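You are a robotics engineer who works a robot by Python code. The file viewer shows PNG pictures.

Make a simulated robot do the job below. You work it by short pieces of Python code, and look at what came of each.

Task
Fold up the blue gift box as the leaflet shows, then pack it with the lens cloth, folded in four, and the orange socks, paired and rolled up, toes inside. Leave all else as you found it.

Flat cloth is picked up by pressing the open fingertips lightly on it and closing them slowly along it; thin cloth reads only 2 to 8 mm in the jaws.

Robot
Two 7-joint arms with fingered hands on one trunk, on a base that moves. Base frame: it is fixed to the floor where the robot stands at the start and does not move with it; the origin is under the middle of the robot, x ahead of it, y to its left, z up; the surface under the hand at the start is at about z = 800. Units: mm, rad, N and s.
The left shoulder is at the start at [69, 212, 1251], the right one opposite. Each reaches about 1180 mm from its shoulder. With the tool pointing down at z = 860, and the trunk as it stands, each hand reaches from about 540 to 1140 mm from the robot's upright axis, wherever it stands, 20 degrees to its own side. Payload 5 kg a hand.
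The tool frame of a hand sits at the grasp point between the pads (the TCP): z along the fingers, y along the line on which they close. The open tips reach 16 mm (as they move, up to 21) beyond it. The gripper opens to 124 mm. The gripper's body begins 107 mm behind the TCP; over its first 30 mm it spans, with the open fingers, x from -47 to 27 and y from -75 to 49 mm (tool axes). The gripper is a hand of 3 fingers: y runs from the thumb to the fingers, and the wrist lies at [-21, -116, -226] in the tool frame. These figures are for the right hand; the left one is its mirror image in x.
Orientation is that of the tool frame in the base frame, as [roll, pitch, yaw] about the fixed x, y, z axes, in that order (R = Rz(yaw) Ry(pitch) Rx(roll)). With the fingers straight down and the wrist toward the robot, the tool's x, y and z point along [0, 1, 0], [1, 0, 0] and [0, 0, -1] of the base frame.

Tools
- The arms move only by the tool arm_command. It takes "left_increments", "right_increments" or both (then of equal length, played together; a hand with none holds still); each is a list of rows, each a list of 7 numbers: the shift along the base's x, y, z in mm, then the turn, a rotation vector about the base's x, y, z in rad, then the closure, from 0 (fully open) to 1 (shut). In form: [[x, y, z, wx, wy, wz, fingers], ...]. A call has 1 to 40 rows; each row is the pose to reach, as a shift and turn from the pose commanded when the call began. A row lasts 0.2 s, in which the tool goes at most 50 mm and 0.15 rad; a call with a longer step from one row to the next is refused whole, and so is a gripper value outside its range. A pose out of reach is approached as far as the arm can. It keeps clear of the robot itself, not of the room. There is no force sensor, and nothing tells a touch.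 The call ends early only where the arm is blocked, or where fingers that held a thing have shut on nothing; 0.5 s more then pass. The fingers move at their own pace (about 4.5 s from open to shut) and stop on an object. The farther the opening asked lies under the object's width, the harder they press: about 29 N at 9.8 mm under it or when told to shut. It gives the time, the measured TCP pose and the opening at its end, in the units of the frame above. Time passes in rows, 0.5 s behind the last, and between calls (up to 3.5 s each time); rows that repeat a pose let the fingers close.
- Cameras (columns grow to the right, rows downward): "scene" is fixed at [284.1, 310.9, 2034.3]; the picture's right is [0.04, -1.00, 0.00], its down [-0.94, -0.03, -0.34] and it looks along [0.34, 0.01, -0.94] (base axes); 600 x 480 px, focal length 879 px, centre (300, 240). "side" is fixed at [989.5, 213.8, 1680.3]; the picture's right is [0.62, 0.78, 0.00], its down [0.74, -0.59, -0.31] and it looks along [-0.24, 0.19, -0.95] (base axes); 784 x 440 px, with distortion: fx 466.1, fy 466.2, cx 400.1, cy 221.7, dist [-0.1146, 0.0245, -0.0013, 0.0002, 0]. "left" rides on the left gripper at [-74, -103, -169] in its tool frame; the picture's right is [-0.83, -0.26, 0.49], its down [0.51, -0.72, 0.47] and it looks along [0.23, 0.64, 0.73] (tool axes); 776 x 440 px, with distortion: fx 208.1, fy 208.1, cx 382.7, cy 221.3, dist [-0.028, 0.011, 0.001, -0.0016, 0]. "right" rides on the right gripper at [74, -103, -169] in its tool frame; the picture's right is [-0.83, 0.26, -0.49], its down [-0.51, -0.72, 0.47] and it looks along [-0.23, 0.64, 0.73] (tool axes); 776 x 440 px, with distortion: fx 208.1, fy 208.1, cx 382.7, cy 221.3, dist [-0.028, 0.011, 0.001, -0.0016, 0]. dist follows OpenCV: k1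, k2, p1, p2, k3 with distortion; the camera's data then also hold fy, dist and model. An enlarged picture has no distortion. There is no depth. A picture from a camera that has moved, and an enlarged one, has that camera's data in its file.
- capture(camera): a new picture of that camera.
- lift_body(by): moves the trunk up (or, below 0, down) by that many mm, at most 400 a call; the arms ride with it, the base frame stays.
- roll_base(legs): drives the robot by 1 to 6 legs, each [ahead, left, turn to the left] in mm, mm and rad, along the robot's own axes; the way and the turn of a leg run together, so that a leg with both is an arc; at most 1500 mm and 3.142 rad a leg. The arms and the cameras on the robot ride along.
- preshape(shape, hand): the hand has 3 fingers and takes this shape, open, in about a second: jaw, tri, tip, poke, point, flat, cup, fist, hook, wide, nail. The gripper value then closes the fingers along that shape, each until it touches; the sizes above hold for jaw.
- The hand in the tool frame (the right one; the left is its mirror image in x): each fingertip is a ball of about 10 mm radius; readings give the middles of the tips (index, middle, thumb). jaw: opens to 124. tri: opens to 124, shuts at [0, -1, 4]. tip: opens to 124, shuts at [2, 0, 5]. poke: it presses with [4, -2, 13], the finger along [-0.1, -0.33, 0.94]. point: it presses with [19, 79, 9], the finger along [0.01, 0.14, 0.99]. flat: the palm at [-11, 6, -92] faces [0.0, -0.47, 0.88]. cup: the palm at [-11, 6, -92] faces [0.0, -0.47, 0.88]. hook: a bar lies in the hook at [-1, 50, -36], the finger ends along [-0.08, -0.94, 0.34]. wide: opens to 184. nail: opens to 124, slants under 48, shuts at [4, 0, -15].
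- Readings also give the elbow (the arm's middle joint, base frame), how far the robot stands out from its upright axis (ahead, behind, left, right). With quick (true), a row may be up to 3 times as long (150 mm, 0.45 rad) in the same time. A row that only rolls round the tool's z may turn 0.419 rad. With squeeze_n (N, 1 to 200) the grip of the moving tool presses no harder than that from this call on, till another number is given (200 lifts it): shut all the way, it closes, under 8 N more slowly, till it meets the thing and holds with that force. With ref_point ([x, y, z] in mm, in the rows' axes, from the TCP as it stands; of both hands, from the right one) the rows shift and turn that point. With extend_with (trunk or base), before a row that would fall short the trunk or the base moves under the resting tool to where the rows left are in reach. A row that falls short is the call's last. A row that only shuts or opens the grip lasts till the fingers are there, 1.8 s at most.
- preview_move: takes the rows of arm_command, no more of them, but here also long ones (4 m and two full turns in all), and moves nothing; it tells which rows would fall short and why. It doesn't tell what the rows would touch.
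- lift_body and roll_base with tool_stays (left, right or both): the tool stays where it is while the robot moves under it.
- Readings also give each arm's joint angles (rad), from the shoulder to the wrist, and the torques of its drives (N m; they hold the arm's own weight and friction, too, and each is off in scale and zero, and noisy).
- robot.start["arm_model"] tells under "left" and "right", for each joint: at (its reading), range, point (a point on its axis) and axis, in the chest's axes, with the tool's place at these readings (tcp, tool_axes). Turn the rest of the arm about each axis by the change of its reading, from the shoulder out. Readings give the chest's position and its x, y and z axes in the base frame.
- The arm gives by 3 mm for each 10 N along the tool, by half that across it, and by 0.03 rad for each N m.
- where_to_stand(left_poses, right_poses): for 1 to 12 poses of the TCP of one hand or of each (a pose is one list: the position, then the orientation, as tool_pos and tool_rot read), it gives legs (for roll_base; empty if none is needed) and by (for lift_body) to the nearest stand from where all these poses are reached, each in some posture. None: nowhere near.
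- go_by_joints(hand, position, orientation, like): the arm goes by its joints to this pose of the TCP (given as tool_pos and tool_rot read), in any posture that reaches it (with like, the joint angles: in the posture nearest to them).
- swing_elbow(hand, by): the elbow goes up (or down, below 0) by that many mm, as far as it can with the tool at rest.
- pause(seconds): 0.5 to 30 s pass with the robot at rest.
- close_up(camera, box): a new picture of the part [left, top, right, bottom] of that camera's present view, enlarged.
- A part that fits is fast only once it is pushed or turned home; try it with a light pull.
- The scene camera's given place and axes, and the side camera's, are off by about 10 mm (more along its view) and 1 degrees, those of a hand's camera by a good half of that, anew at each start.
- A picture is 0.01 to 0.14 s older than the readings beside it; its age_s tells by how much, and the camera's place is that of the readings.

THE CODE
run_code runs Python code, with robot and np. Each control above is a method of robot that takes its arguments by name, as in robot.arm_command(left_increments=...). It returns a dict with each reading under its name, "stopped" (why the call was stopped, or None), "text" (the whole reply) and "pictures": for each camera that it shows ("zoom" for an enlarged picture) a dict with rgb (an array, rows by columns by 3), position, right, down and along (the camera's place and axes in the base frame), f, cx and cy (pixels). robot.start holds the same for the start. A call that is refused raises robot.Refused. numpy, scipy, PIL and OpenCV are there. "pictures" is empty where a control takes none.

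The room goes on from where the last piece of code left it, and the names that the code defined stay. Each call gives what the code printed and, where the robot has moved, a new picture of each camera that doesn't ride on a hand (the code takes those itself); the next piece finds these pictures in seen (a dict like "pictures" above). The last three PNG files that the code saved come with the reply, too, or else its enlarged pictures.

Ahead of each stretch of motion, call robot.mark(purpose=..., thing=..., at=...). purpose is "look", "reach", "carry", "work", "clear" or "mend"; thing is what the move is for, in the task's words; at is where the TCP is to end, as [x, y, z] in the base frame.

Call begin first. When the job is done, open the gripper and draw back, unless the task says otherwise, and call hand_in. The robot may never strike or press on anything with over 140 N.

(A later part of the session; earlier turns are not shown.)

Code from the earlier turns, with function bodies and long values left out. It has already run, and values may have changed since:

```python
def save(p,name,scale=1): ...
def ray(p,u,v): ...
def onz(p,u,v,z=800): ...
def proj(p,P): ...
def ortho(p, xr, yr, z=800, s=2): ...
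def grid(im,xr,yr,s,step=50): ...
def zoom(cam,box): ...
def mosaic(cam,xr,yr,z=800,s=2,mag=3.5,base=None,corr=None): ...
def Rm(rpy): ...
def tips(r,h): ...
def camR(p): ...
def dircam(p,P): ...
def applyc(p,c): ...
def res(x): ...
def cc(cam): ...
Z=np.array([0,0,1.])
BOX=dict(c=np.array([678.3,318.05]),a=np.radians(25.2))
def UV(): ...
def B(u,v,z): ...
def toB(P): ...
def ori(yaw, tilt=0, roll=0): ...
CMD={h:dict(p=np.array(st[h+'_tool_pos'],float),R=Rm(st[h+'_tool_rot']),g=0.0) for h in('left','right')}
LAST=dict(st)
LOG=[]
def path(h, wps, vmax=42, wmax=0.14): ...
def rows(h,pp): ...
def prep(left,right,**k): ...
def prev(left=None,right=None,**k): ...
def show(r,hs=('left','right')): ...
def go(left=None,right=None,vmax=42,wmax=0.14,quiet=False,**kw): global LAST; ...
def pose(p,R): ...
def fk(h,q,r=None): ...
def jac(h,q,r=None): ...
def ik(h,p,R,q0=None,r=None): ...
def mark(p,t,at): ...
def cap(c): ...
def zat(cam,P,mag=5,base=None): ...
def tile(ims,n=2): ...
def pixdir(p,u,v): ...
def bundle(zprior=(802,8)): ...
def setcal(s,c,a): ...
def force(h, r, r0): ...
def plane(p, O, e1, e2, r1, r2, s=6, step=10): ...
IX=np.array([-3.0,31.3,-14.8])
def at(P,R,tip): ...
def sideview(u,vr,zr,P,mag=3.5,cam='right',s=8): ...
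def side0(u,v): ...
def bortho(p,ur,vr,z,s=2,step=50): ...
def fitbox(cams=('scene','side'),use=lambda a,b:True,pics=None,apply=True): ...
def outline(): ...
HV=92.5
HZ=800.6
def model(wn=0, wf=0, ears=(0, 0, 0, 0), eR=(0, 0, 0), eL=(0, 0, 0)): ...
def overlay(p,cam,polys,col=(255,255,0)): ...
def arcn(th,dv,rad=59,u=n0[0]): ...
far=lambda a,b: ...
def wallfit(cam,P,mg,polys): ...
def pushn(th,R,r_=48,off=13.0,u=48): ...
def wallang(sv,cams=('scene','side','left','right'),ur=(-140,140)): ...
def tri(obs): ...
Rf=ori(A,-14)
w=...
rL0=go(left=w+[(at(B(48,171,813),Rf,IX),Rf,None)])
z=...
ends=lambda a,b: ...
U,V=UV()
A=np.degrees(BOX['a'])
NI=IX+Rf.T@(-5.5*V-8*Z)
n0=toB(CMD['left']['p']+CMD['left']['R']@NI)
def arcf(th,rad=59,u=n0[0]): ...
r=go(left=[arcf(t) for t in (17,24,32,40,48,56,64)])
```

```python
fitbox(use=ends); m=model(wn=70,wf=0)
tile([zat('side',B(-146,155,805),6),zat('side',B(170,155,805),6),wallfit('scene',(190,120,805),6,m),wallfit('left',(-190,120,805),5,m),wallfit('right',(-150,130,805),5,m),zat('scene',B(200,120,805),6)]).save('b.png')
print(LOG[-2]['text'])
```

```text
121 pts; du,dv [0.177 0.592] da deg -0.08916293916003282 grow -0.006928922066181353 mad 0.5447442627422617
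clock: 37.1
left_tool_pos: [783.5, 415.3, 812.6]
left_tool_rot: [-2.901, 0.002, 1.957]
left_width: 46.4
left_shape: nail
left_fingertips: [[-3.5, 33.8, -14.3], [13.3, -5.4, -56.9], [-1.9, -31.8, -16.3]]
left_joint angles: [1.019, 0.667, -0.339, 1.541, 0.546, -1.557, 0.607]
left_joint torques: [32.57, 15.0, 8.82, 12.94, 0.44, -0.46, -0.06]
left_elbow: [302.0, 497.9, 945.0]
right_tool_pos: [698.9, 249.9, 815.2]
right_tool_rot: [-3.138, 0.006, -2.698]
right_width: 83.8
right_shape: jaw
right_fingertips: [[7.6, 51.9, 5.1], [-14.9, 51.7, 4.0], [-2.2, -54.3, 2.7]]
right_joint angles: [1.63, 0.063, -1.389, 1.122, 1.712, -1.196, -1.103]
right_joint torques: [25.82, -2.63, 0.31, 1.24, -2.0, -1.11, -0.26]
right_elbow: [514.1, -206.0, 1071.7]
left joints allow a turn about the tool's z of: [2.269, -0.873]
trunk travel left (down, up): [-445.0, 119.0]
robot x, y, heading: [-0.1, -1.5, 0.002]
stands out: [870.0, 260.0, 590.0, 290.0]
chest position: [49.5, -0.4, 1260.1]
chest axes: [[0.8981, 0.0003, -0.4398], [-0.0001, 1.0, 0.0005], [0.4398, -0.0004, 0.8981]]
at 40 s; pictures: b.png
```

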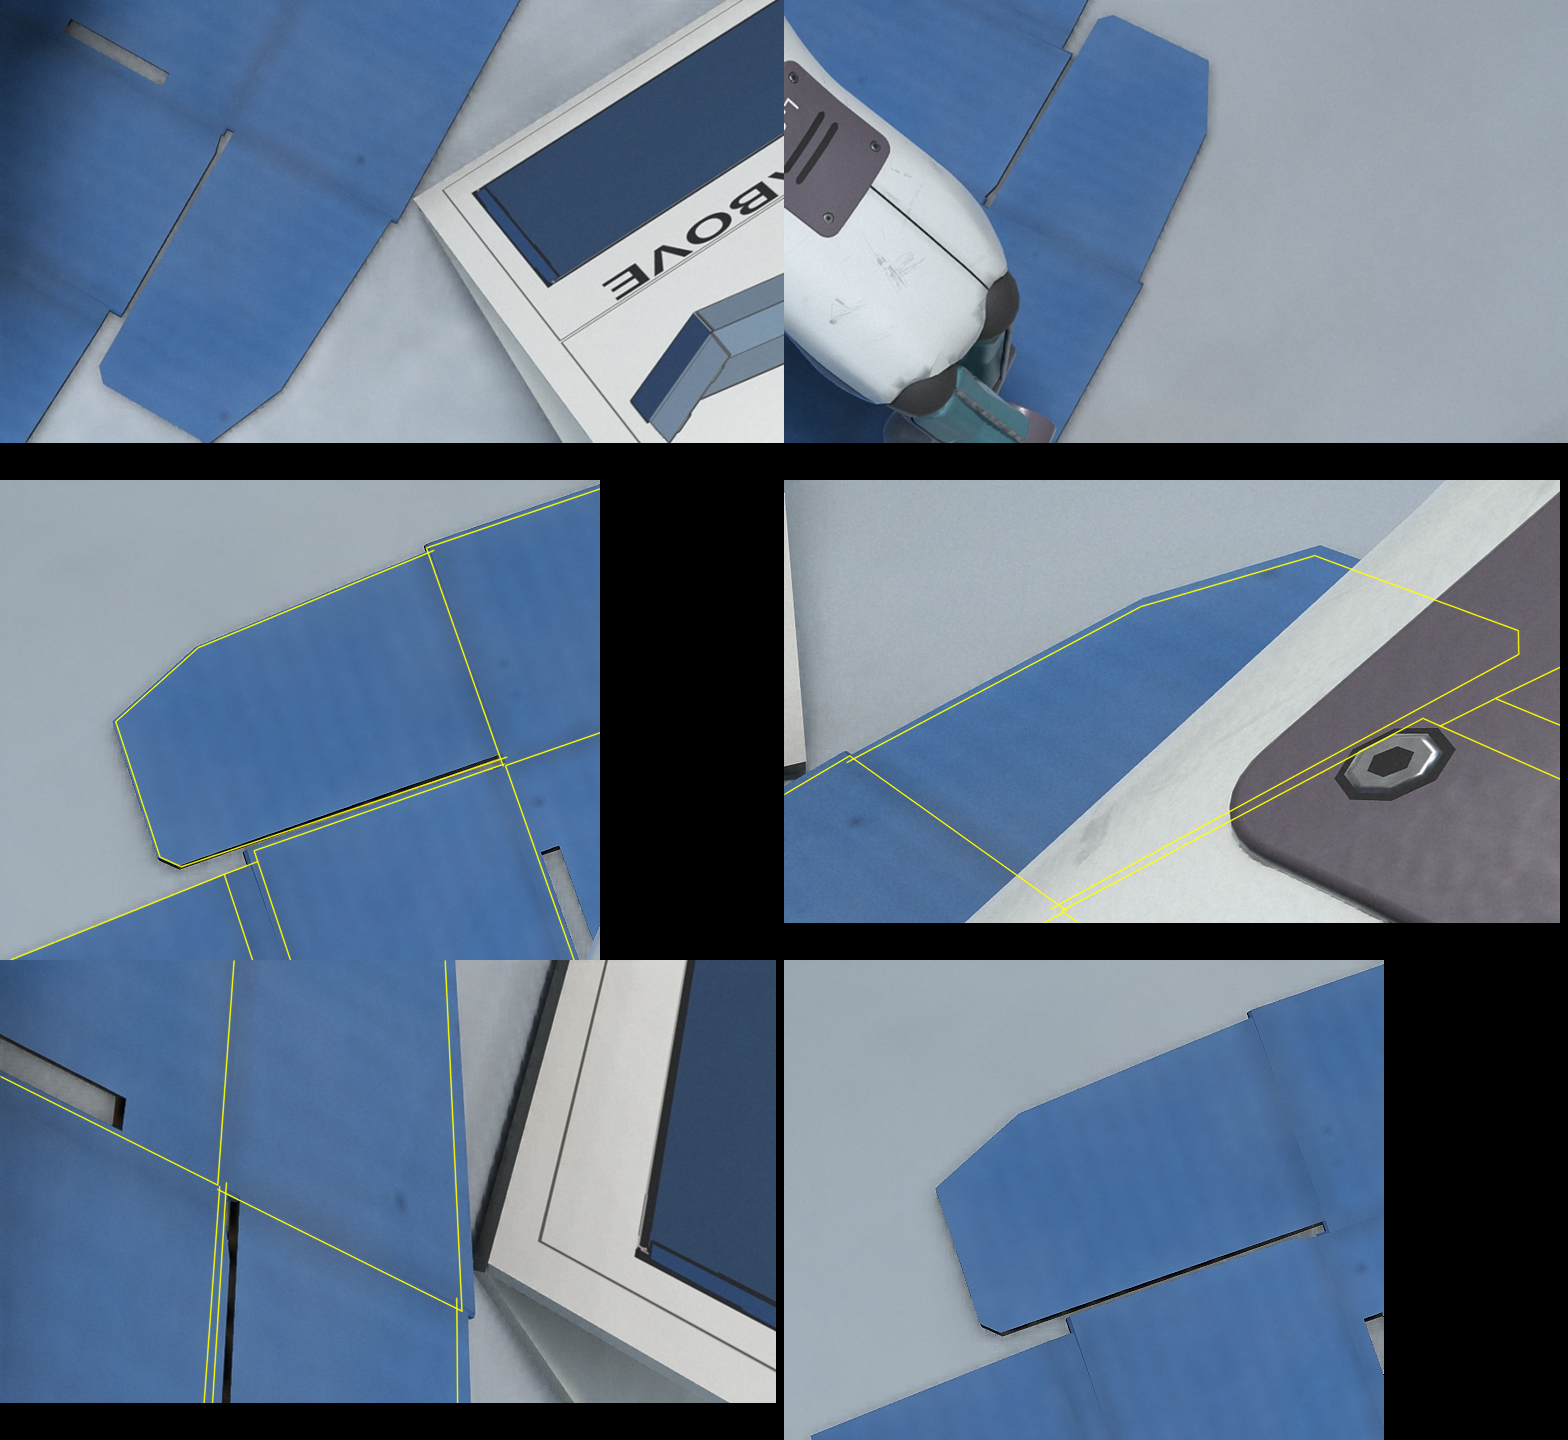

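```python
U,V=UV(); A=np.degrees(BOX['a']); Rf=ori(A,-14)
mark('mend','blue gift box',at(B(46,155,820),Rf,IX))
r=go(left=[(at(B(46,165,830),Rf,IX),Rf,None,3),(at(B(46,172,815),Rf,IX),Rf,None),(at(B(46,170,808),Rf,IX),Rf,None,2),(at(B(46,156,808),Rf,IX),Rf,None,4)])
fitbox(use=ends); print(force('left',r,rL0),toB(tips(r,'left'))[0])
tile([zat('left',B(46,158,808),8),zat('side',B(46,160,815),8),zat('side',B(-146,155,805),6),zat('side',B(146,155,805),6)]).save('b.png')
```

```text
t 42.1
left [783.4, 413.8, 803.9] err [3.1 1.4 2.7] [ 0.003 -0.013 -0.003] w 45.8 tips [[-2.8, 35.1, -13.9], [13.3, -5.4, -56.9], [-1.9, -31.8, -16.3]] 
   q [1.009, 0.665, -0.342, 1.541, 0.534, -1.536, 0.621] tau [27.71, 15.42, 6.83, 9.51, -0.3, -1.24, -0.12]
103 pts; du,dv [ 0.021 -0.1  ] da deg 0.023541799364007496 grow -0.02377459772287816 mad 0.7399496285749583
[8.358 2.216 4.496] [ 46.125 162.92  809.415]
at 42 s; pictures: scene, side, b.png
```

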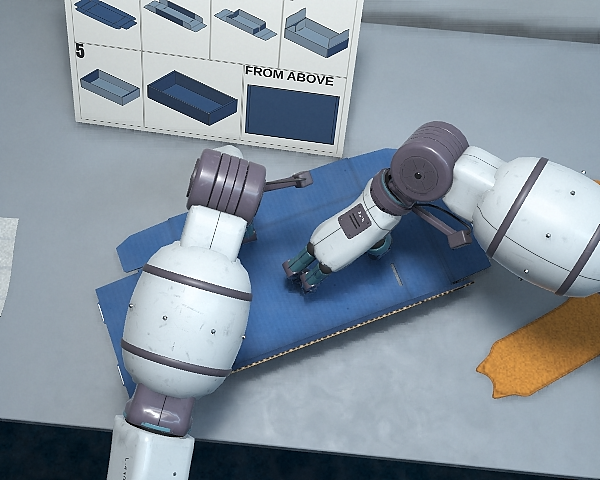

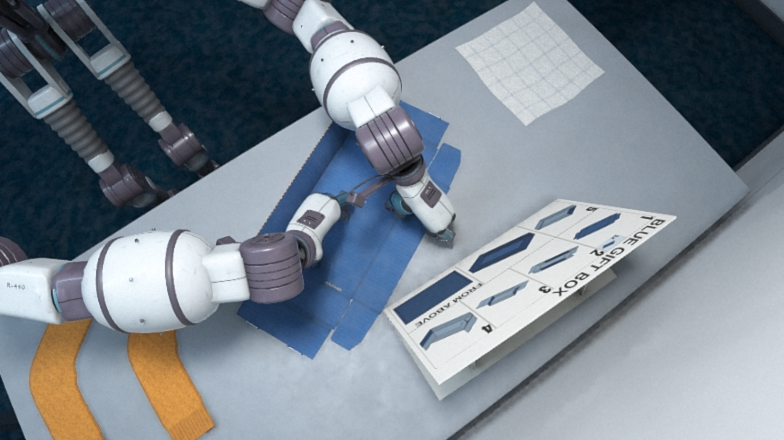

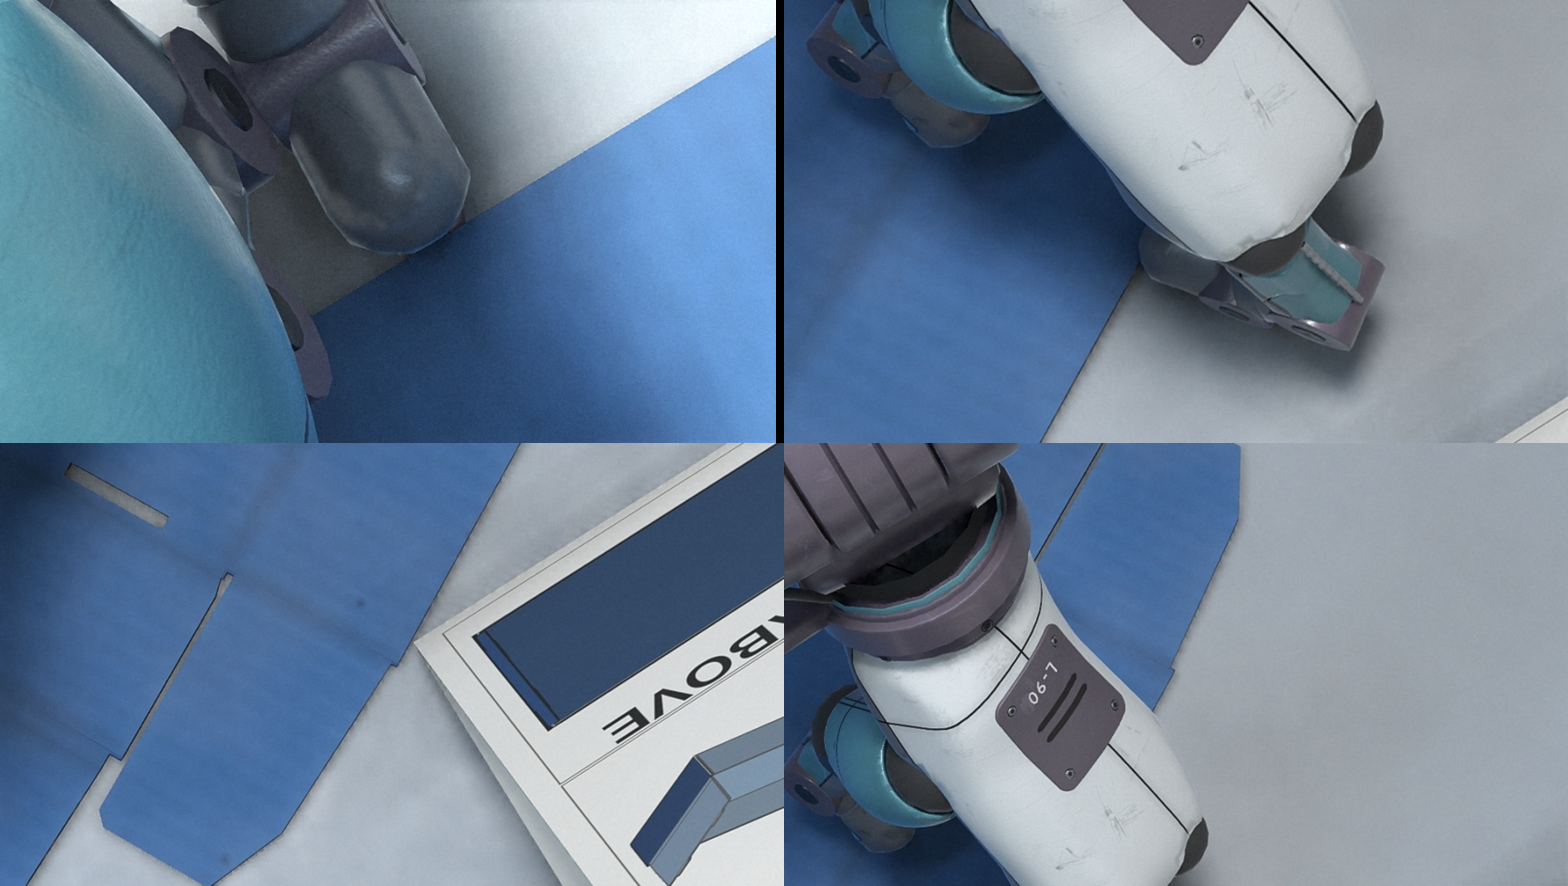

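```python
Rf=ori(A,-3)
mark('mend','blue gift box',at(B(46,156,808),Rf,IX))
r=go(left=[(at(B(46,167,810),ori(A,-10),IX),ori(A,-10),None),(at(B(46,168,808.5),Rf,IX),Rf,None,2),(at(B(46,155,808),Rf,IX),Rf,None,4)])
fitbox(use=ends); print(force('left',r,rL0),toB(tips(r,'left'))[[0,2]])
tile([zat('left',B(46,158,808),8),zat('side',B(46,160,815),8),zat('side',B(-146,155,805),6),zat('side',B(146,155,805),6)]).save('b.png')
```

```text
t 44.0
left [783.3, 413.3, 798.5] err [2.3 0.5 3.6] [ 0.002 -0.011 -0.002] w 46.1 tips [[-2.2, 35.9, -14.2], [13.3, -5.4, -56.9], [-1.9, -31.8, -16.3]] 
   q [0.902, 0.689, -0.33, 1.66, 0.405, -1.393, 0.696] tau [23.4, 17.3, 7.37, 8.17, -0.67, -1.37, -0.2]
113 pts; du,dv [ 0.055 -0.029] da deg 0.0013200296521543734 grow 0.02087678453677538 mad 0.7444458548844695
[ 7.237 -0.428  7.793] [[ 46.299 161.781 811.199]
 [ 46.795  94.228 816.112]]
at 44 s; pictures: scene, side, b.png
```

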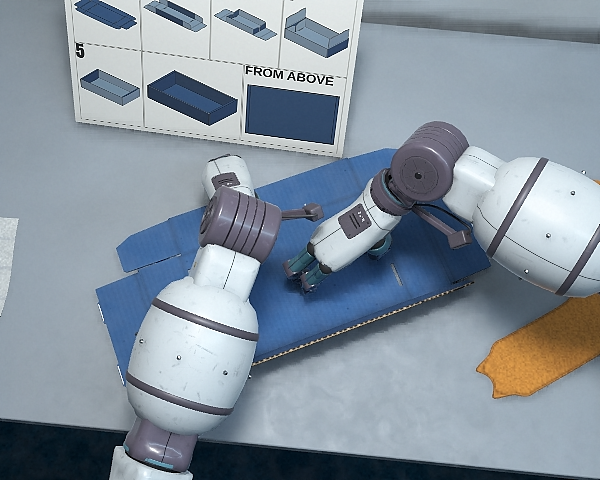

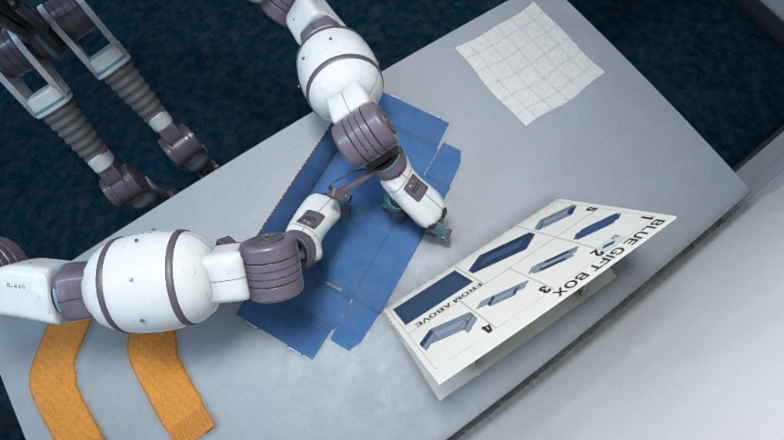

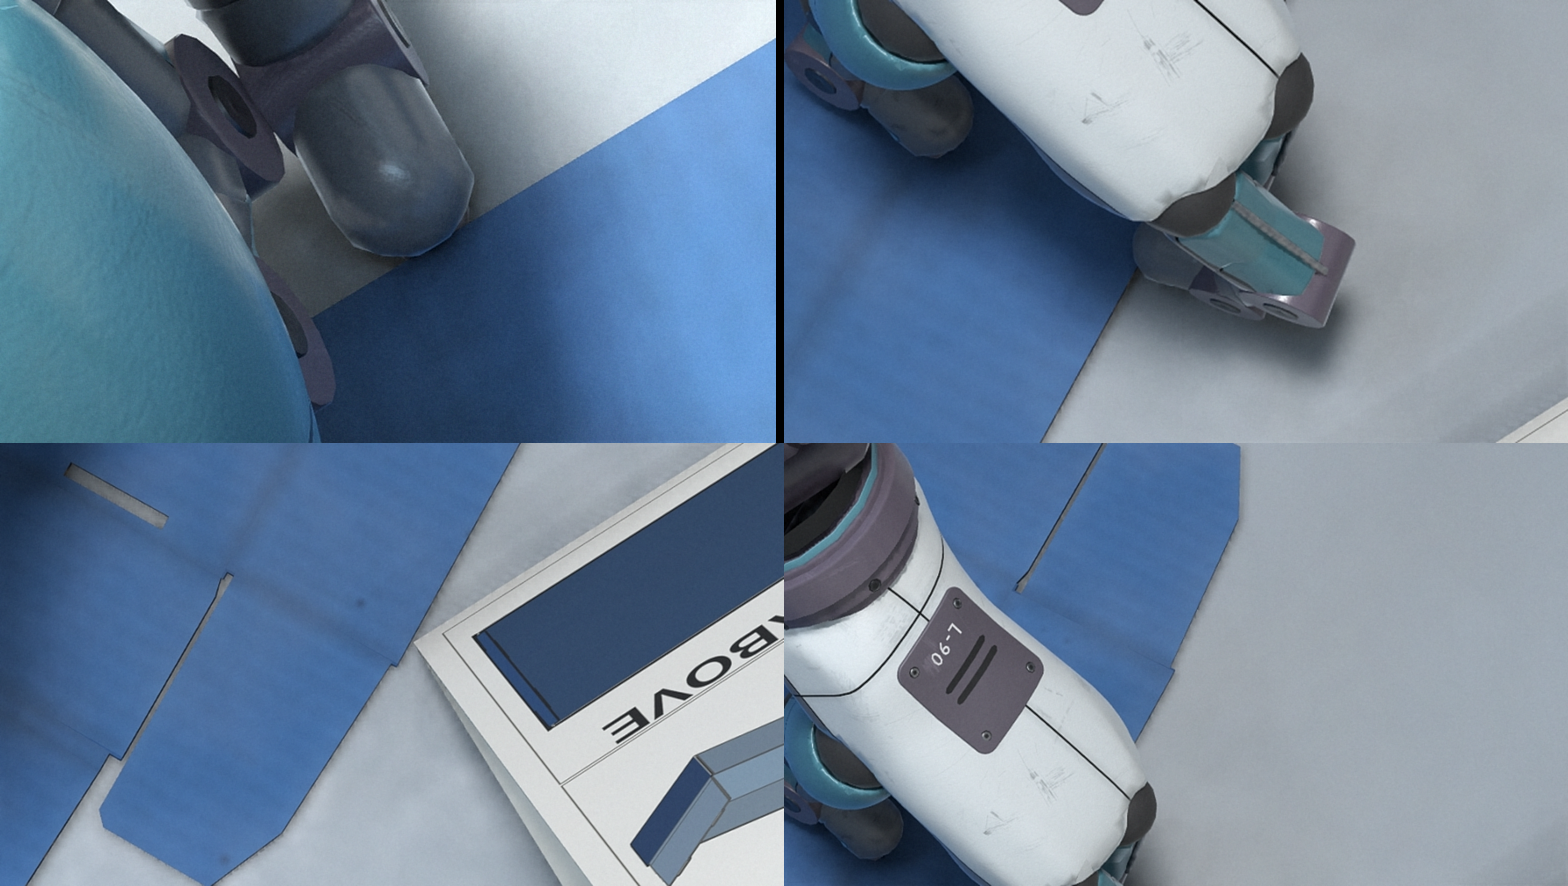

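```python
def ix(v,z,t,u=46): R=ori(A,t); return (at(B(u,v,z),R,IX),R,None)
w=[ix(155,810.3,-3),ix(155,810.5,-5),ix(155,811.5,-9),ix(155,813,-13),ix(155,815.5,-17),ix(154.7,819,-20),ix(154.3,823,-22)]
mark('work','blue gift box',w[-1][0])
r=go(left=w)
fitbox(use=ends); print(force('left',r,rL0),toB(tips(r,'left'))[[0,2]])
tile([zat('left',B(46,158,818),8),zat('side',B(46,160,820),8),zat('side',B(-146,155,805),6),zat('side',B(146,155,805),6)]).save('b.png')
```

```text
t 45.9
left [777.7, 411.6, 820.6] err [-0.3  0.1 -0.4] [ 0.002 -0.003 -0.002] w 38.3 tips [[-5.2, 23.2, -17.1], [13.3, -5.4, -56.9], [-1.9, -31.8, -16.3]] 
   q [1.096, 0.651, -0.358, 1.454, 0.623, -1.669, 0.581] tau [36.25, 17.08, 9.78, 10.87, -1.16, 0.53, 0.04]
84 pts; du,dv [ 0.726 -3.155] da deg 0.8805968457791431 grow -0.036441905768953294 mad 0.8042570394285311
[ 1.771  0.516 -1.793] [[ 40.842 151.184 827.853]
 [ 45.053  99.891 847.545]]
at 46 s; pictures: scene, side, b.png
```

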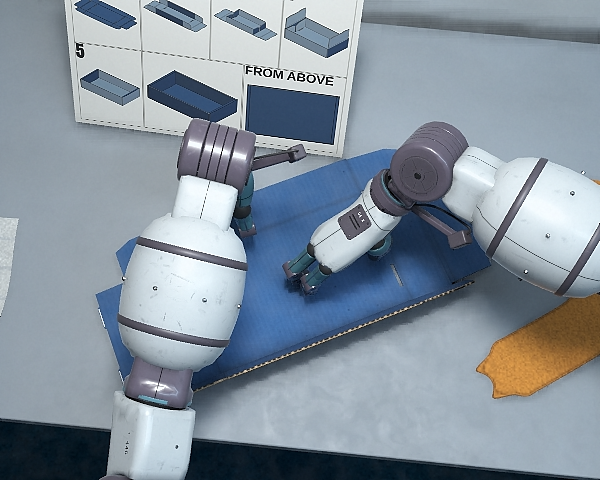

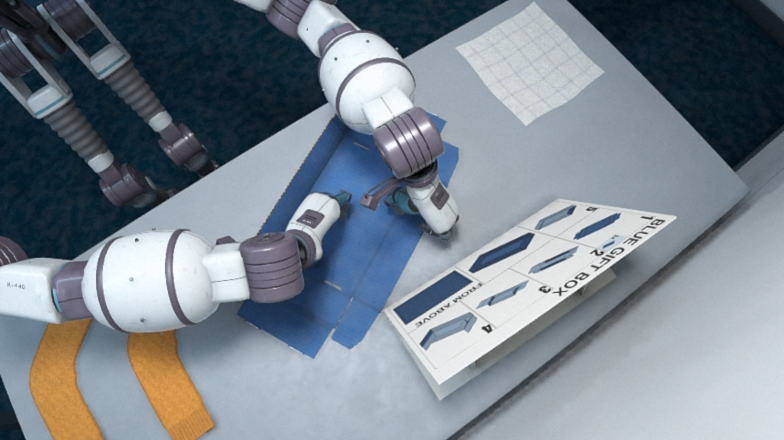

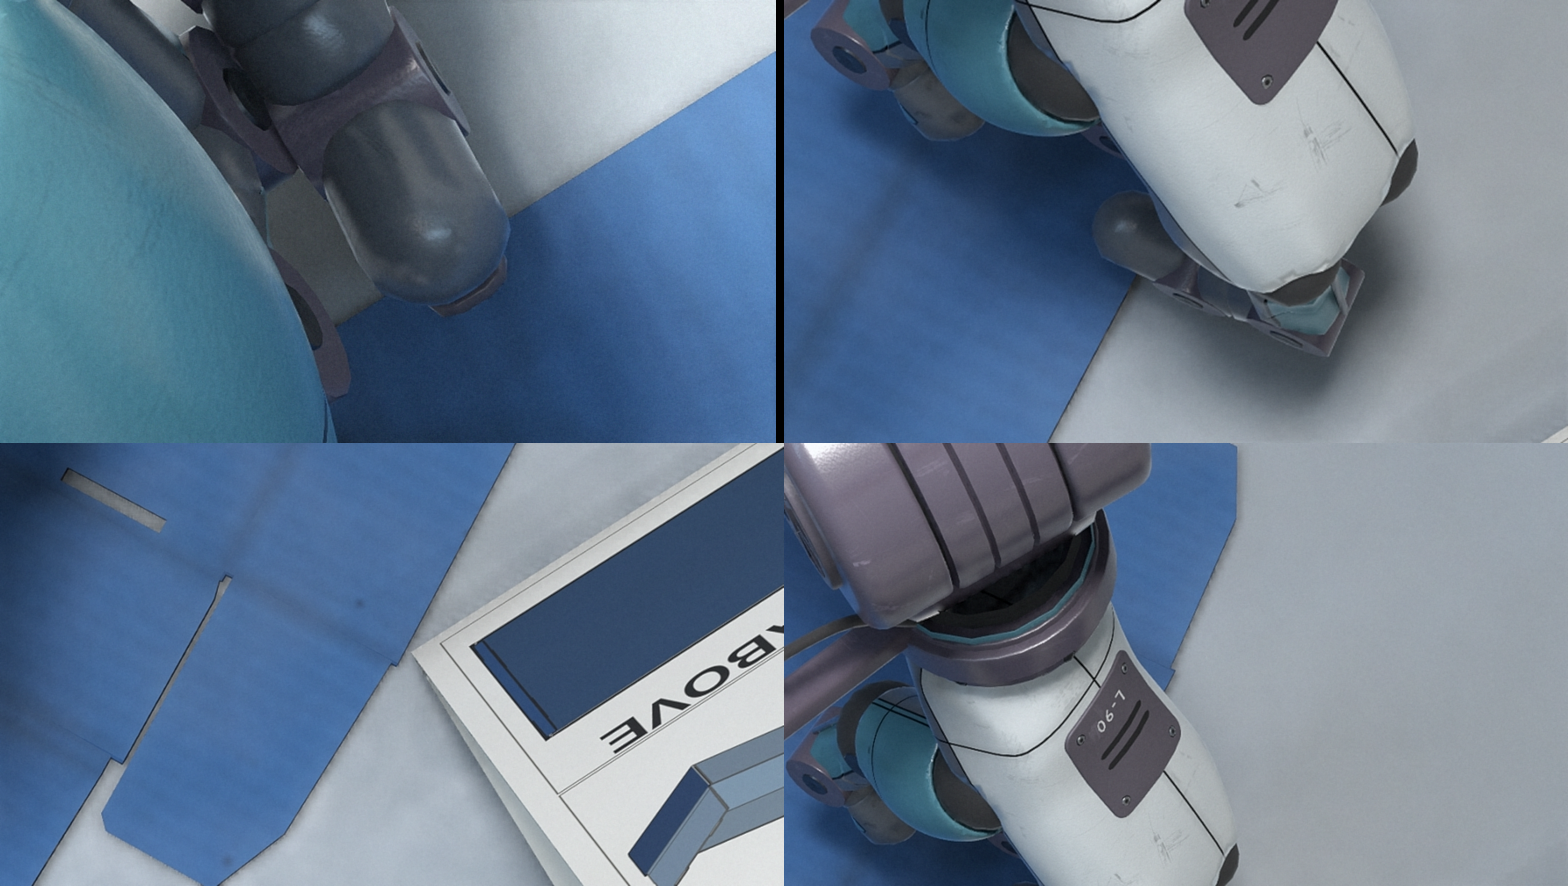

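```python
fitbox(use=far); fitbox(use=far); U,V=UV(); A=np.degrees(BOX['a']); print(BOX,A,wallang(-1))
TR=np.array([-0.2,-53.1,4.1]); Rr=ori(A+90,10)
def edge_n(th): t=np.radians(th); return np.array([-HV-62.5*np.cos(t),HZ+62.5*np.sin(t)])
e=edge_n(70.5)
pR=CMD['right']['p'].copy(); pR[2]=850
wr=[(pR,ori(A+90,2),None,3),(at(B(-120,-50,885),Rr,TR),Rr,None),(at(B(-120,e[0],e[1]+22),Rr,TR),Rr,None,2)]
wl=[(B(46,135,850),ori(A,-8),None,3),(B(46,140,850),ori(A,0),None,2)]
mark('mend','blue gift box',wr[-1][0])
r=go(left=wl,right=wr)
r=robot.preshape(shape='hook',hand='left'); CMD['left']['g']=0.0; LAST=r; show(r)
print(wallang(-1)); fitbox(use=far)
tile([cap('left'),cap('right'),zat('side',B(46,160,850),4),zat('right',B(-120,e[0],e[1]+5),4)]).save('b.png')
```

```text
231 pts; du,dv [ 0.079 -0.649] da deg 0.2742038438820815 grow 0.2192827300084548 mad 0.6063037341341007
231 pts; du,dv [-0.038  0.064] da deg -0.009125635052916994 grow 0.16971860300508296 mad 0.6165846925393339
{'c': array([682.755, 319.302]), 'a': np.float64(0.4169594185781243)} 23.890014912755213 {'scene': (71.0, 21.0), 'side': (68.5, -10.8), 'left': (169.5, -14.2), 'right': (70.5, 29.6)}
t 48.4
left [792.0, 417.8, 850.3] err [-0.1 -0.3  0.3] [-0.002 -0.001 -0.002] w 42.6 tips [[-2.6, 30.6, -15.5], [13.3, -5.4, -56.9], [-1.9, -31.8, -16.3]] 
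   q [0.948, 0.712, -0.326, 1.712, 0.403, -1.45, 0.724] tau [31.29, 19.0, 10.87, 9.88, -1.71, 1.01, 0.07]
right [606.6, 210.8, 895.1] err [-0.   0.   0.3] [-0.002  0.    -0.001] w 85.3 tips [[8.6, 52.6, 4.9], [-15.1, 52.6, 3.7], [-0.1, -54.1, 2.8]] 
   q [1.592, 0.297, -1.314, 1.573, 1.766, -1.121, -0.899] tau [41.29, -4.66, 17.06, 6.92, 1.39, 0.67, 0.06]
left [791.9, 418.0, 849.9] err [-0.2 -0.1 -0.1] [-0.002 -0.001 -0.002] w 40.0 tips [[-10.6, 43.0, -19.6], [14.6, 47.4, -12.0], [-62.6, 60.3, -52.1]] 
   q [0.948, 0.712, -0.326, 1.71, 0.403, -1.45, 0.723] tau [31.3, 18.9, 11.14, 10.94, -1.7, 1.31, 0.09]
right [606.7, 210.8, 895.0] err [0.1 0.  0.2] [-0.002  0.    -0.001] w 85.3 tips [[8.6, 52.6, 4.9], [-15.1, 52.6, 3.7], [-0.1, -54.1, 2.8]] 
   q [1.592, 0.297, -1.314, 1.573, 1.766, -1.121, -0.899] tau [41.34, -3.39, 17.09, 7.02, 1.28, 0.76, 0.17]
{'scene': (71.5, 2.8), 'side': (153.5, -13.5), 'left': (5.0, -15.0), 'right': (71.0, 2.3)}
280 pts; du,dv [-0.195  0.172] da deg -0.02182291895418102 grow 0.21460873939512934 mad 0.615151561437026
at 50 s; pictures: scene, side, b.png
```

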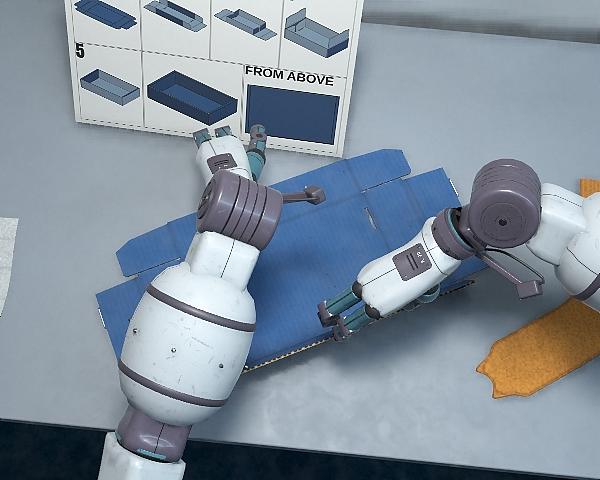

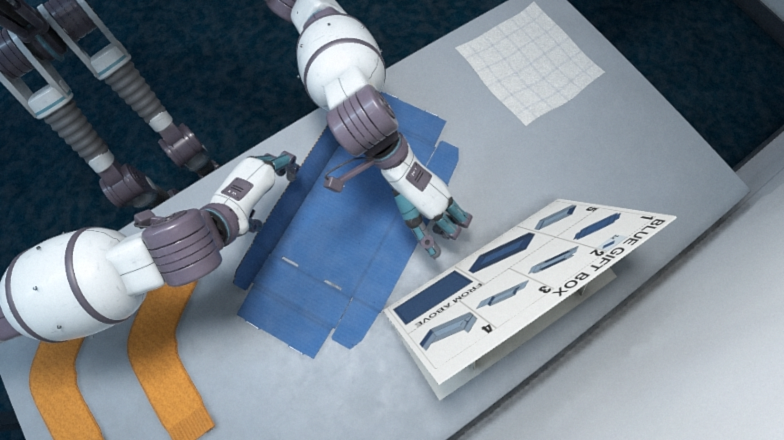

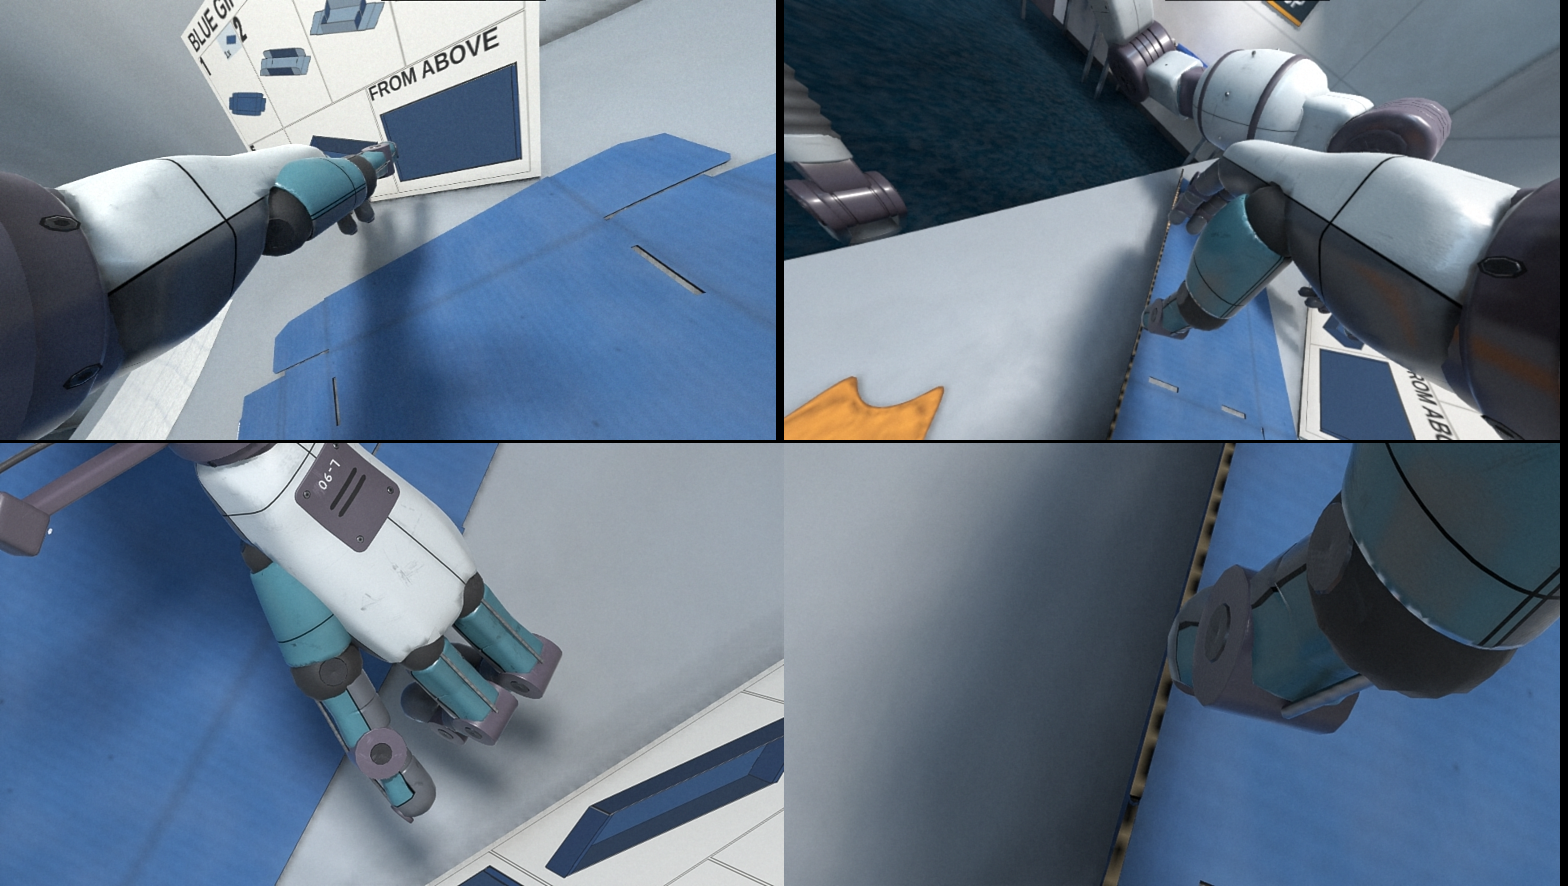

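```python
U,V=UV(); A=np.degrees(BOX['a'])
IH=np.array([-10.6,43.0,-19.6]); Rh=ori(A,0)
def pn(th): e=edge_n(th); return (at(B(-120,e[0],e[1]+11.5),Rr,TR),Rr,None)
wr=[pn(t) for t in (71,67,63,58,53,48)]
mark('work','blue gift box',wr[-1][0])
r=go(right=wr,left=[(at(B(40,174,823),Rh,IH),Rh,None,6)])
tile([cap('left'),cap('right'),zat('side',B(46,160,830),4),zat('right',B(-120,-135,850),4)]).save('b.png')
```

```text
t 51.7
left [781.6, 417.7, 803.2] err [-0.7 -0.8 -0.2] [-0.002 -0.    -0.002] w 40.0 tips [[-10.6, 42.1, -19.1], [14.9, 46.4, -13.0], [-61.7, 59.9, -50.9]] 
   q [0.881, 0.703, -0.328, 1.695, 0.37, -1.379, 0.738] tau [30.1, 19.41, 11.05, 11.22, -1.74, 1.09, 0.19]
right [587.2, 201.7, 873.4] err [-0.4 -0.5  1.6] [-0.005 -0.002 -0.003] w 89.6 tips [[8.6, 52.6, 4.9], [-15.1, 52.6, 3.7], [0.9, -53.5, 4.0]] 
   q [1.557, 0.326, -1.326, 1.625, 1.73, -1.096, -0.883] tau [38.79, -3.48, 15.68, 6.13, 0.94, 0.76, -0.08]
at 52 s; pictures: scene, side, b.png
```

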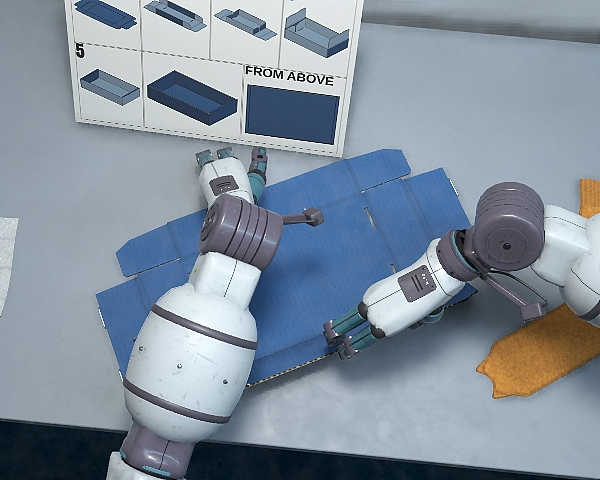

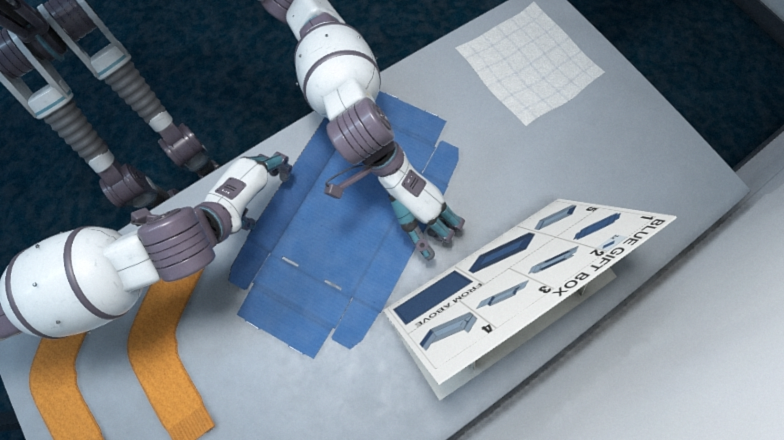

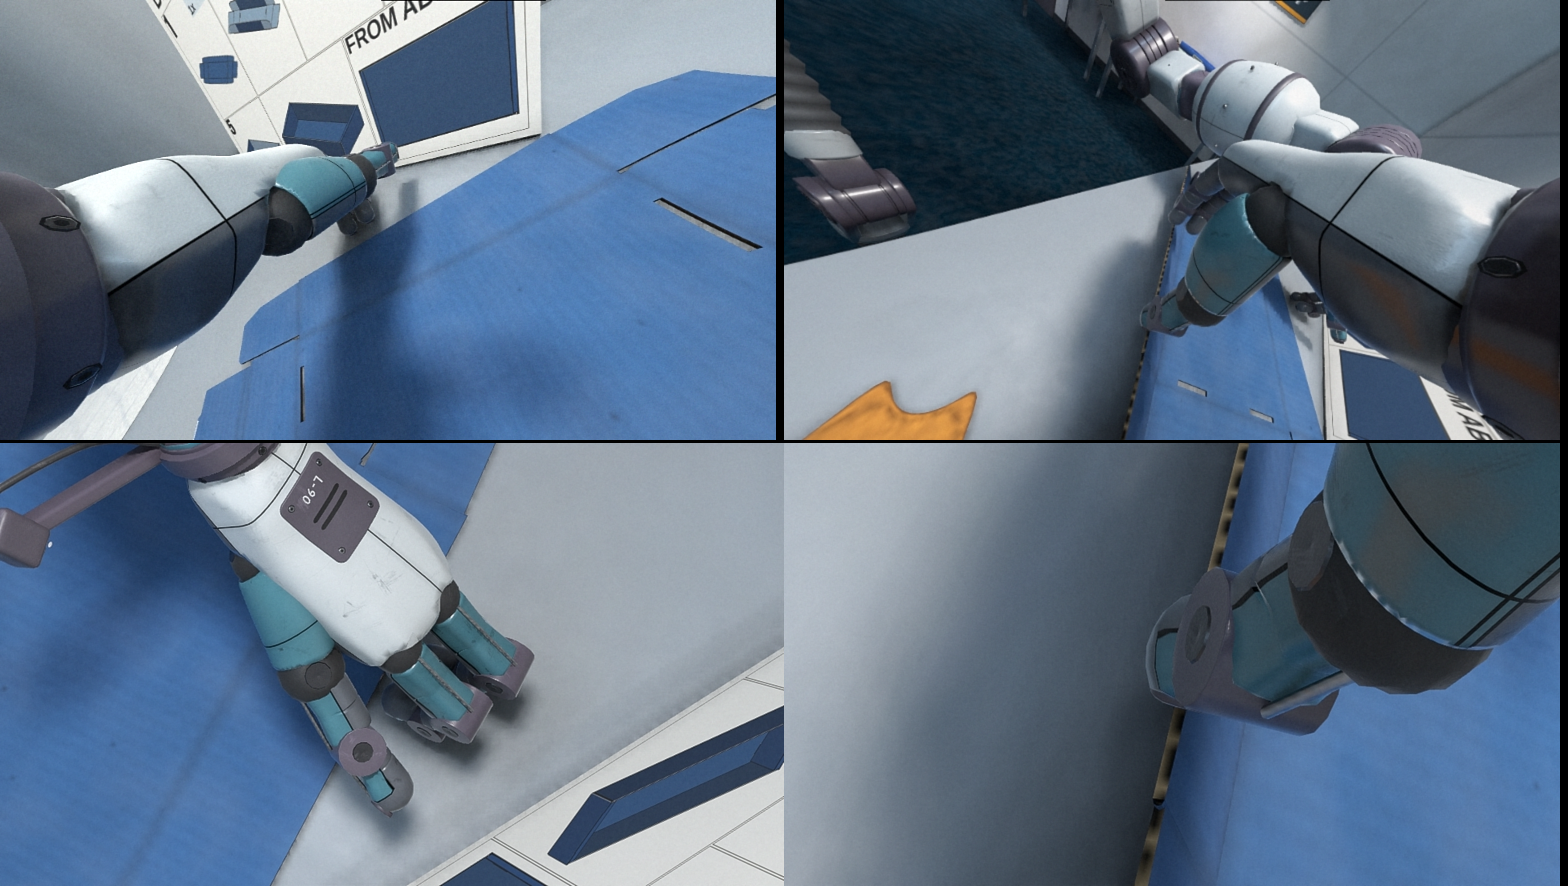

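```python
print(wallang(-1,('scene','right')))
wr=[pn(t) for t in (43,38,33,29)]
mark('work','blue gift box',wr[-1][0])
r=go(right=wr); print(wallang(-1,('scene','right')))
m=model(wn=30)
tile([wallfit('left',(-100,100,810),1.5,m),cap('right'),zat('side',B(46,160,830),4),wallfit('right',(-120,-135,840),3,m)]).save('b.png')
```

```text
{'scene': (51.5, -4.0), 'right': (51.0, -5.7)}
t 53.0
right [576.3, 196.6, 856.6] err [ 0.4 -0.4  0.9] [-0.005 -0.    -0.003] w 85.5 tips [[8.6, 52.6, 4.9], [-15.1, 52.6, 3.7], [-0.9, -53.7, 3.2]] 
   q [1.541, 0.344, -1.349, 1.648, 1.721, -1.07, -0.887] tau [38.69, -2.7, 15.76, 7.38, 1.06, 0.79, -0.02]
{'scene': (32.5, -11.4), 'right': (34.0, -11.3)}
at 53 s; pictures: scene, side, b.png
```

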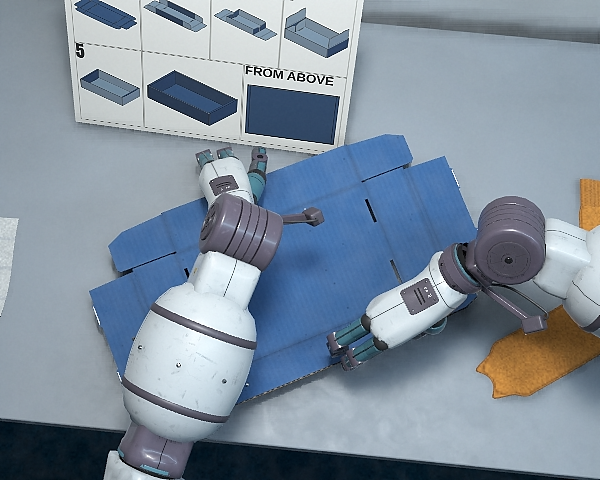

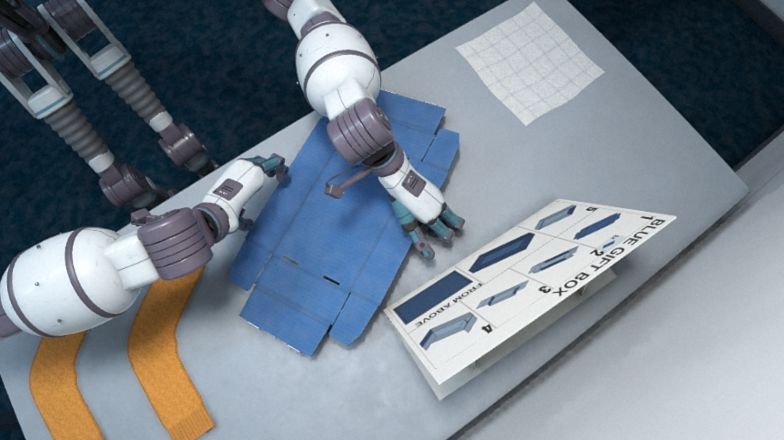

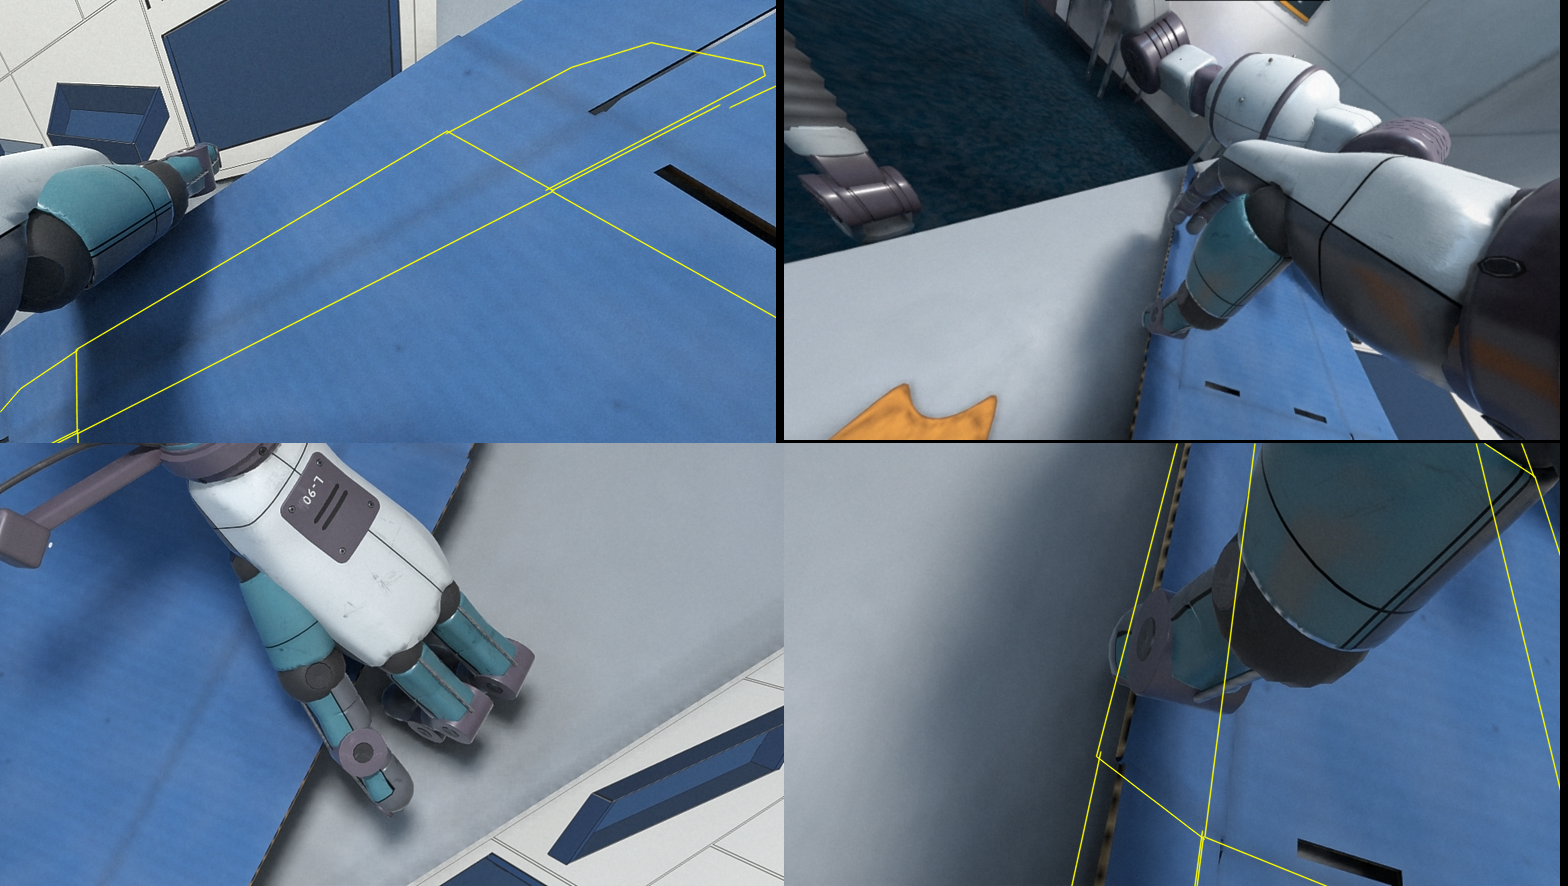

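```python
def tipped(polys,al):
    c,s=np.cos(np.radians(al)),np.sin(np.radians(al)); out=[]
    for p in polys:
        q=p.copy(); dv=p[:,1]+HV; dz=p[:,2]-HZ; q[:,1]=-HV+dv*c-dz*s; q[:,2]=HZ+dv*s+dz*c; out.append(q)
    return out
z=cc('left')(zat('left',B(-100,100,810),1.5)); o,d=ray(z,461,36); ob=toB(o); db=toB(o+d)-ob; t=(-146.6-ob[0])/db[0]; p1=ob+t*db; al=np.degrees(np.arctan2(p1[2]-HZ,p1[1]+HV)); print(p1,al)
m=tipped(model(wn=33-al),al)
tile([wallfit('left',(-100,100,810),1.5,m),wallfit('scene',(-150,100,830),3,m),wallfit('side',(-150,100,830),4,m),wallfit('scene',(190,60,830),3,m)]).save('b.png')
```

```text
[-146.6    154.418  855.962] 12.637309932459306
at 53 s; pictures: b.png
```

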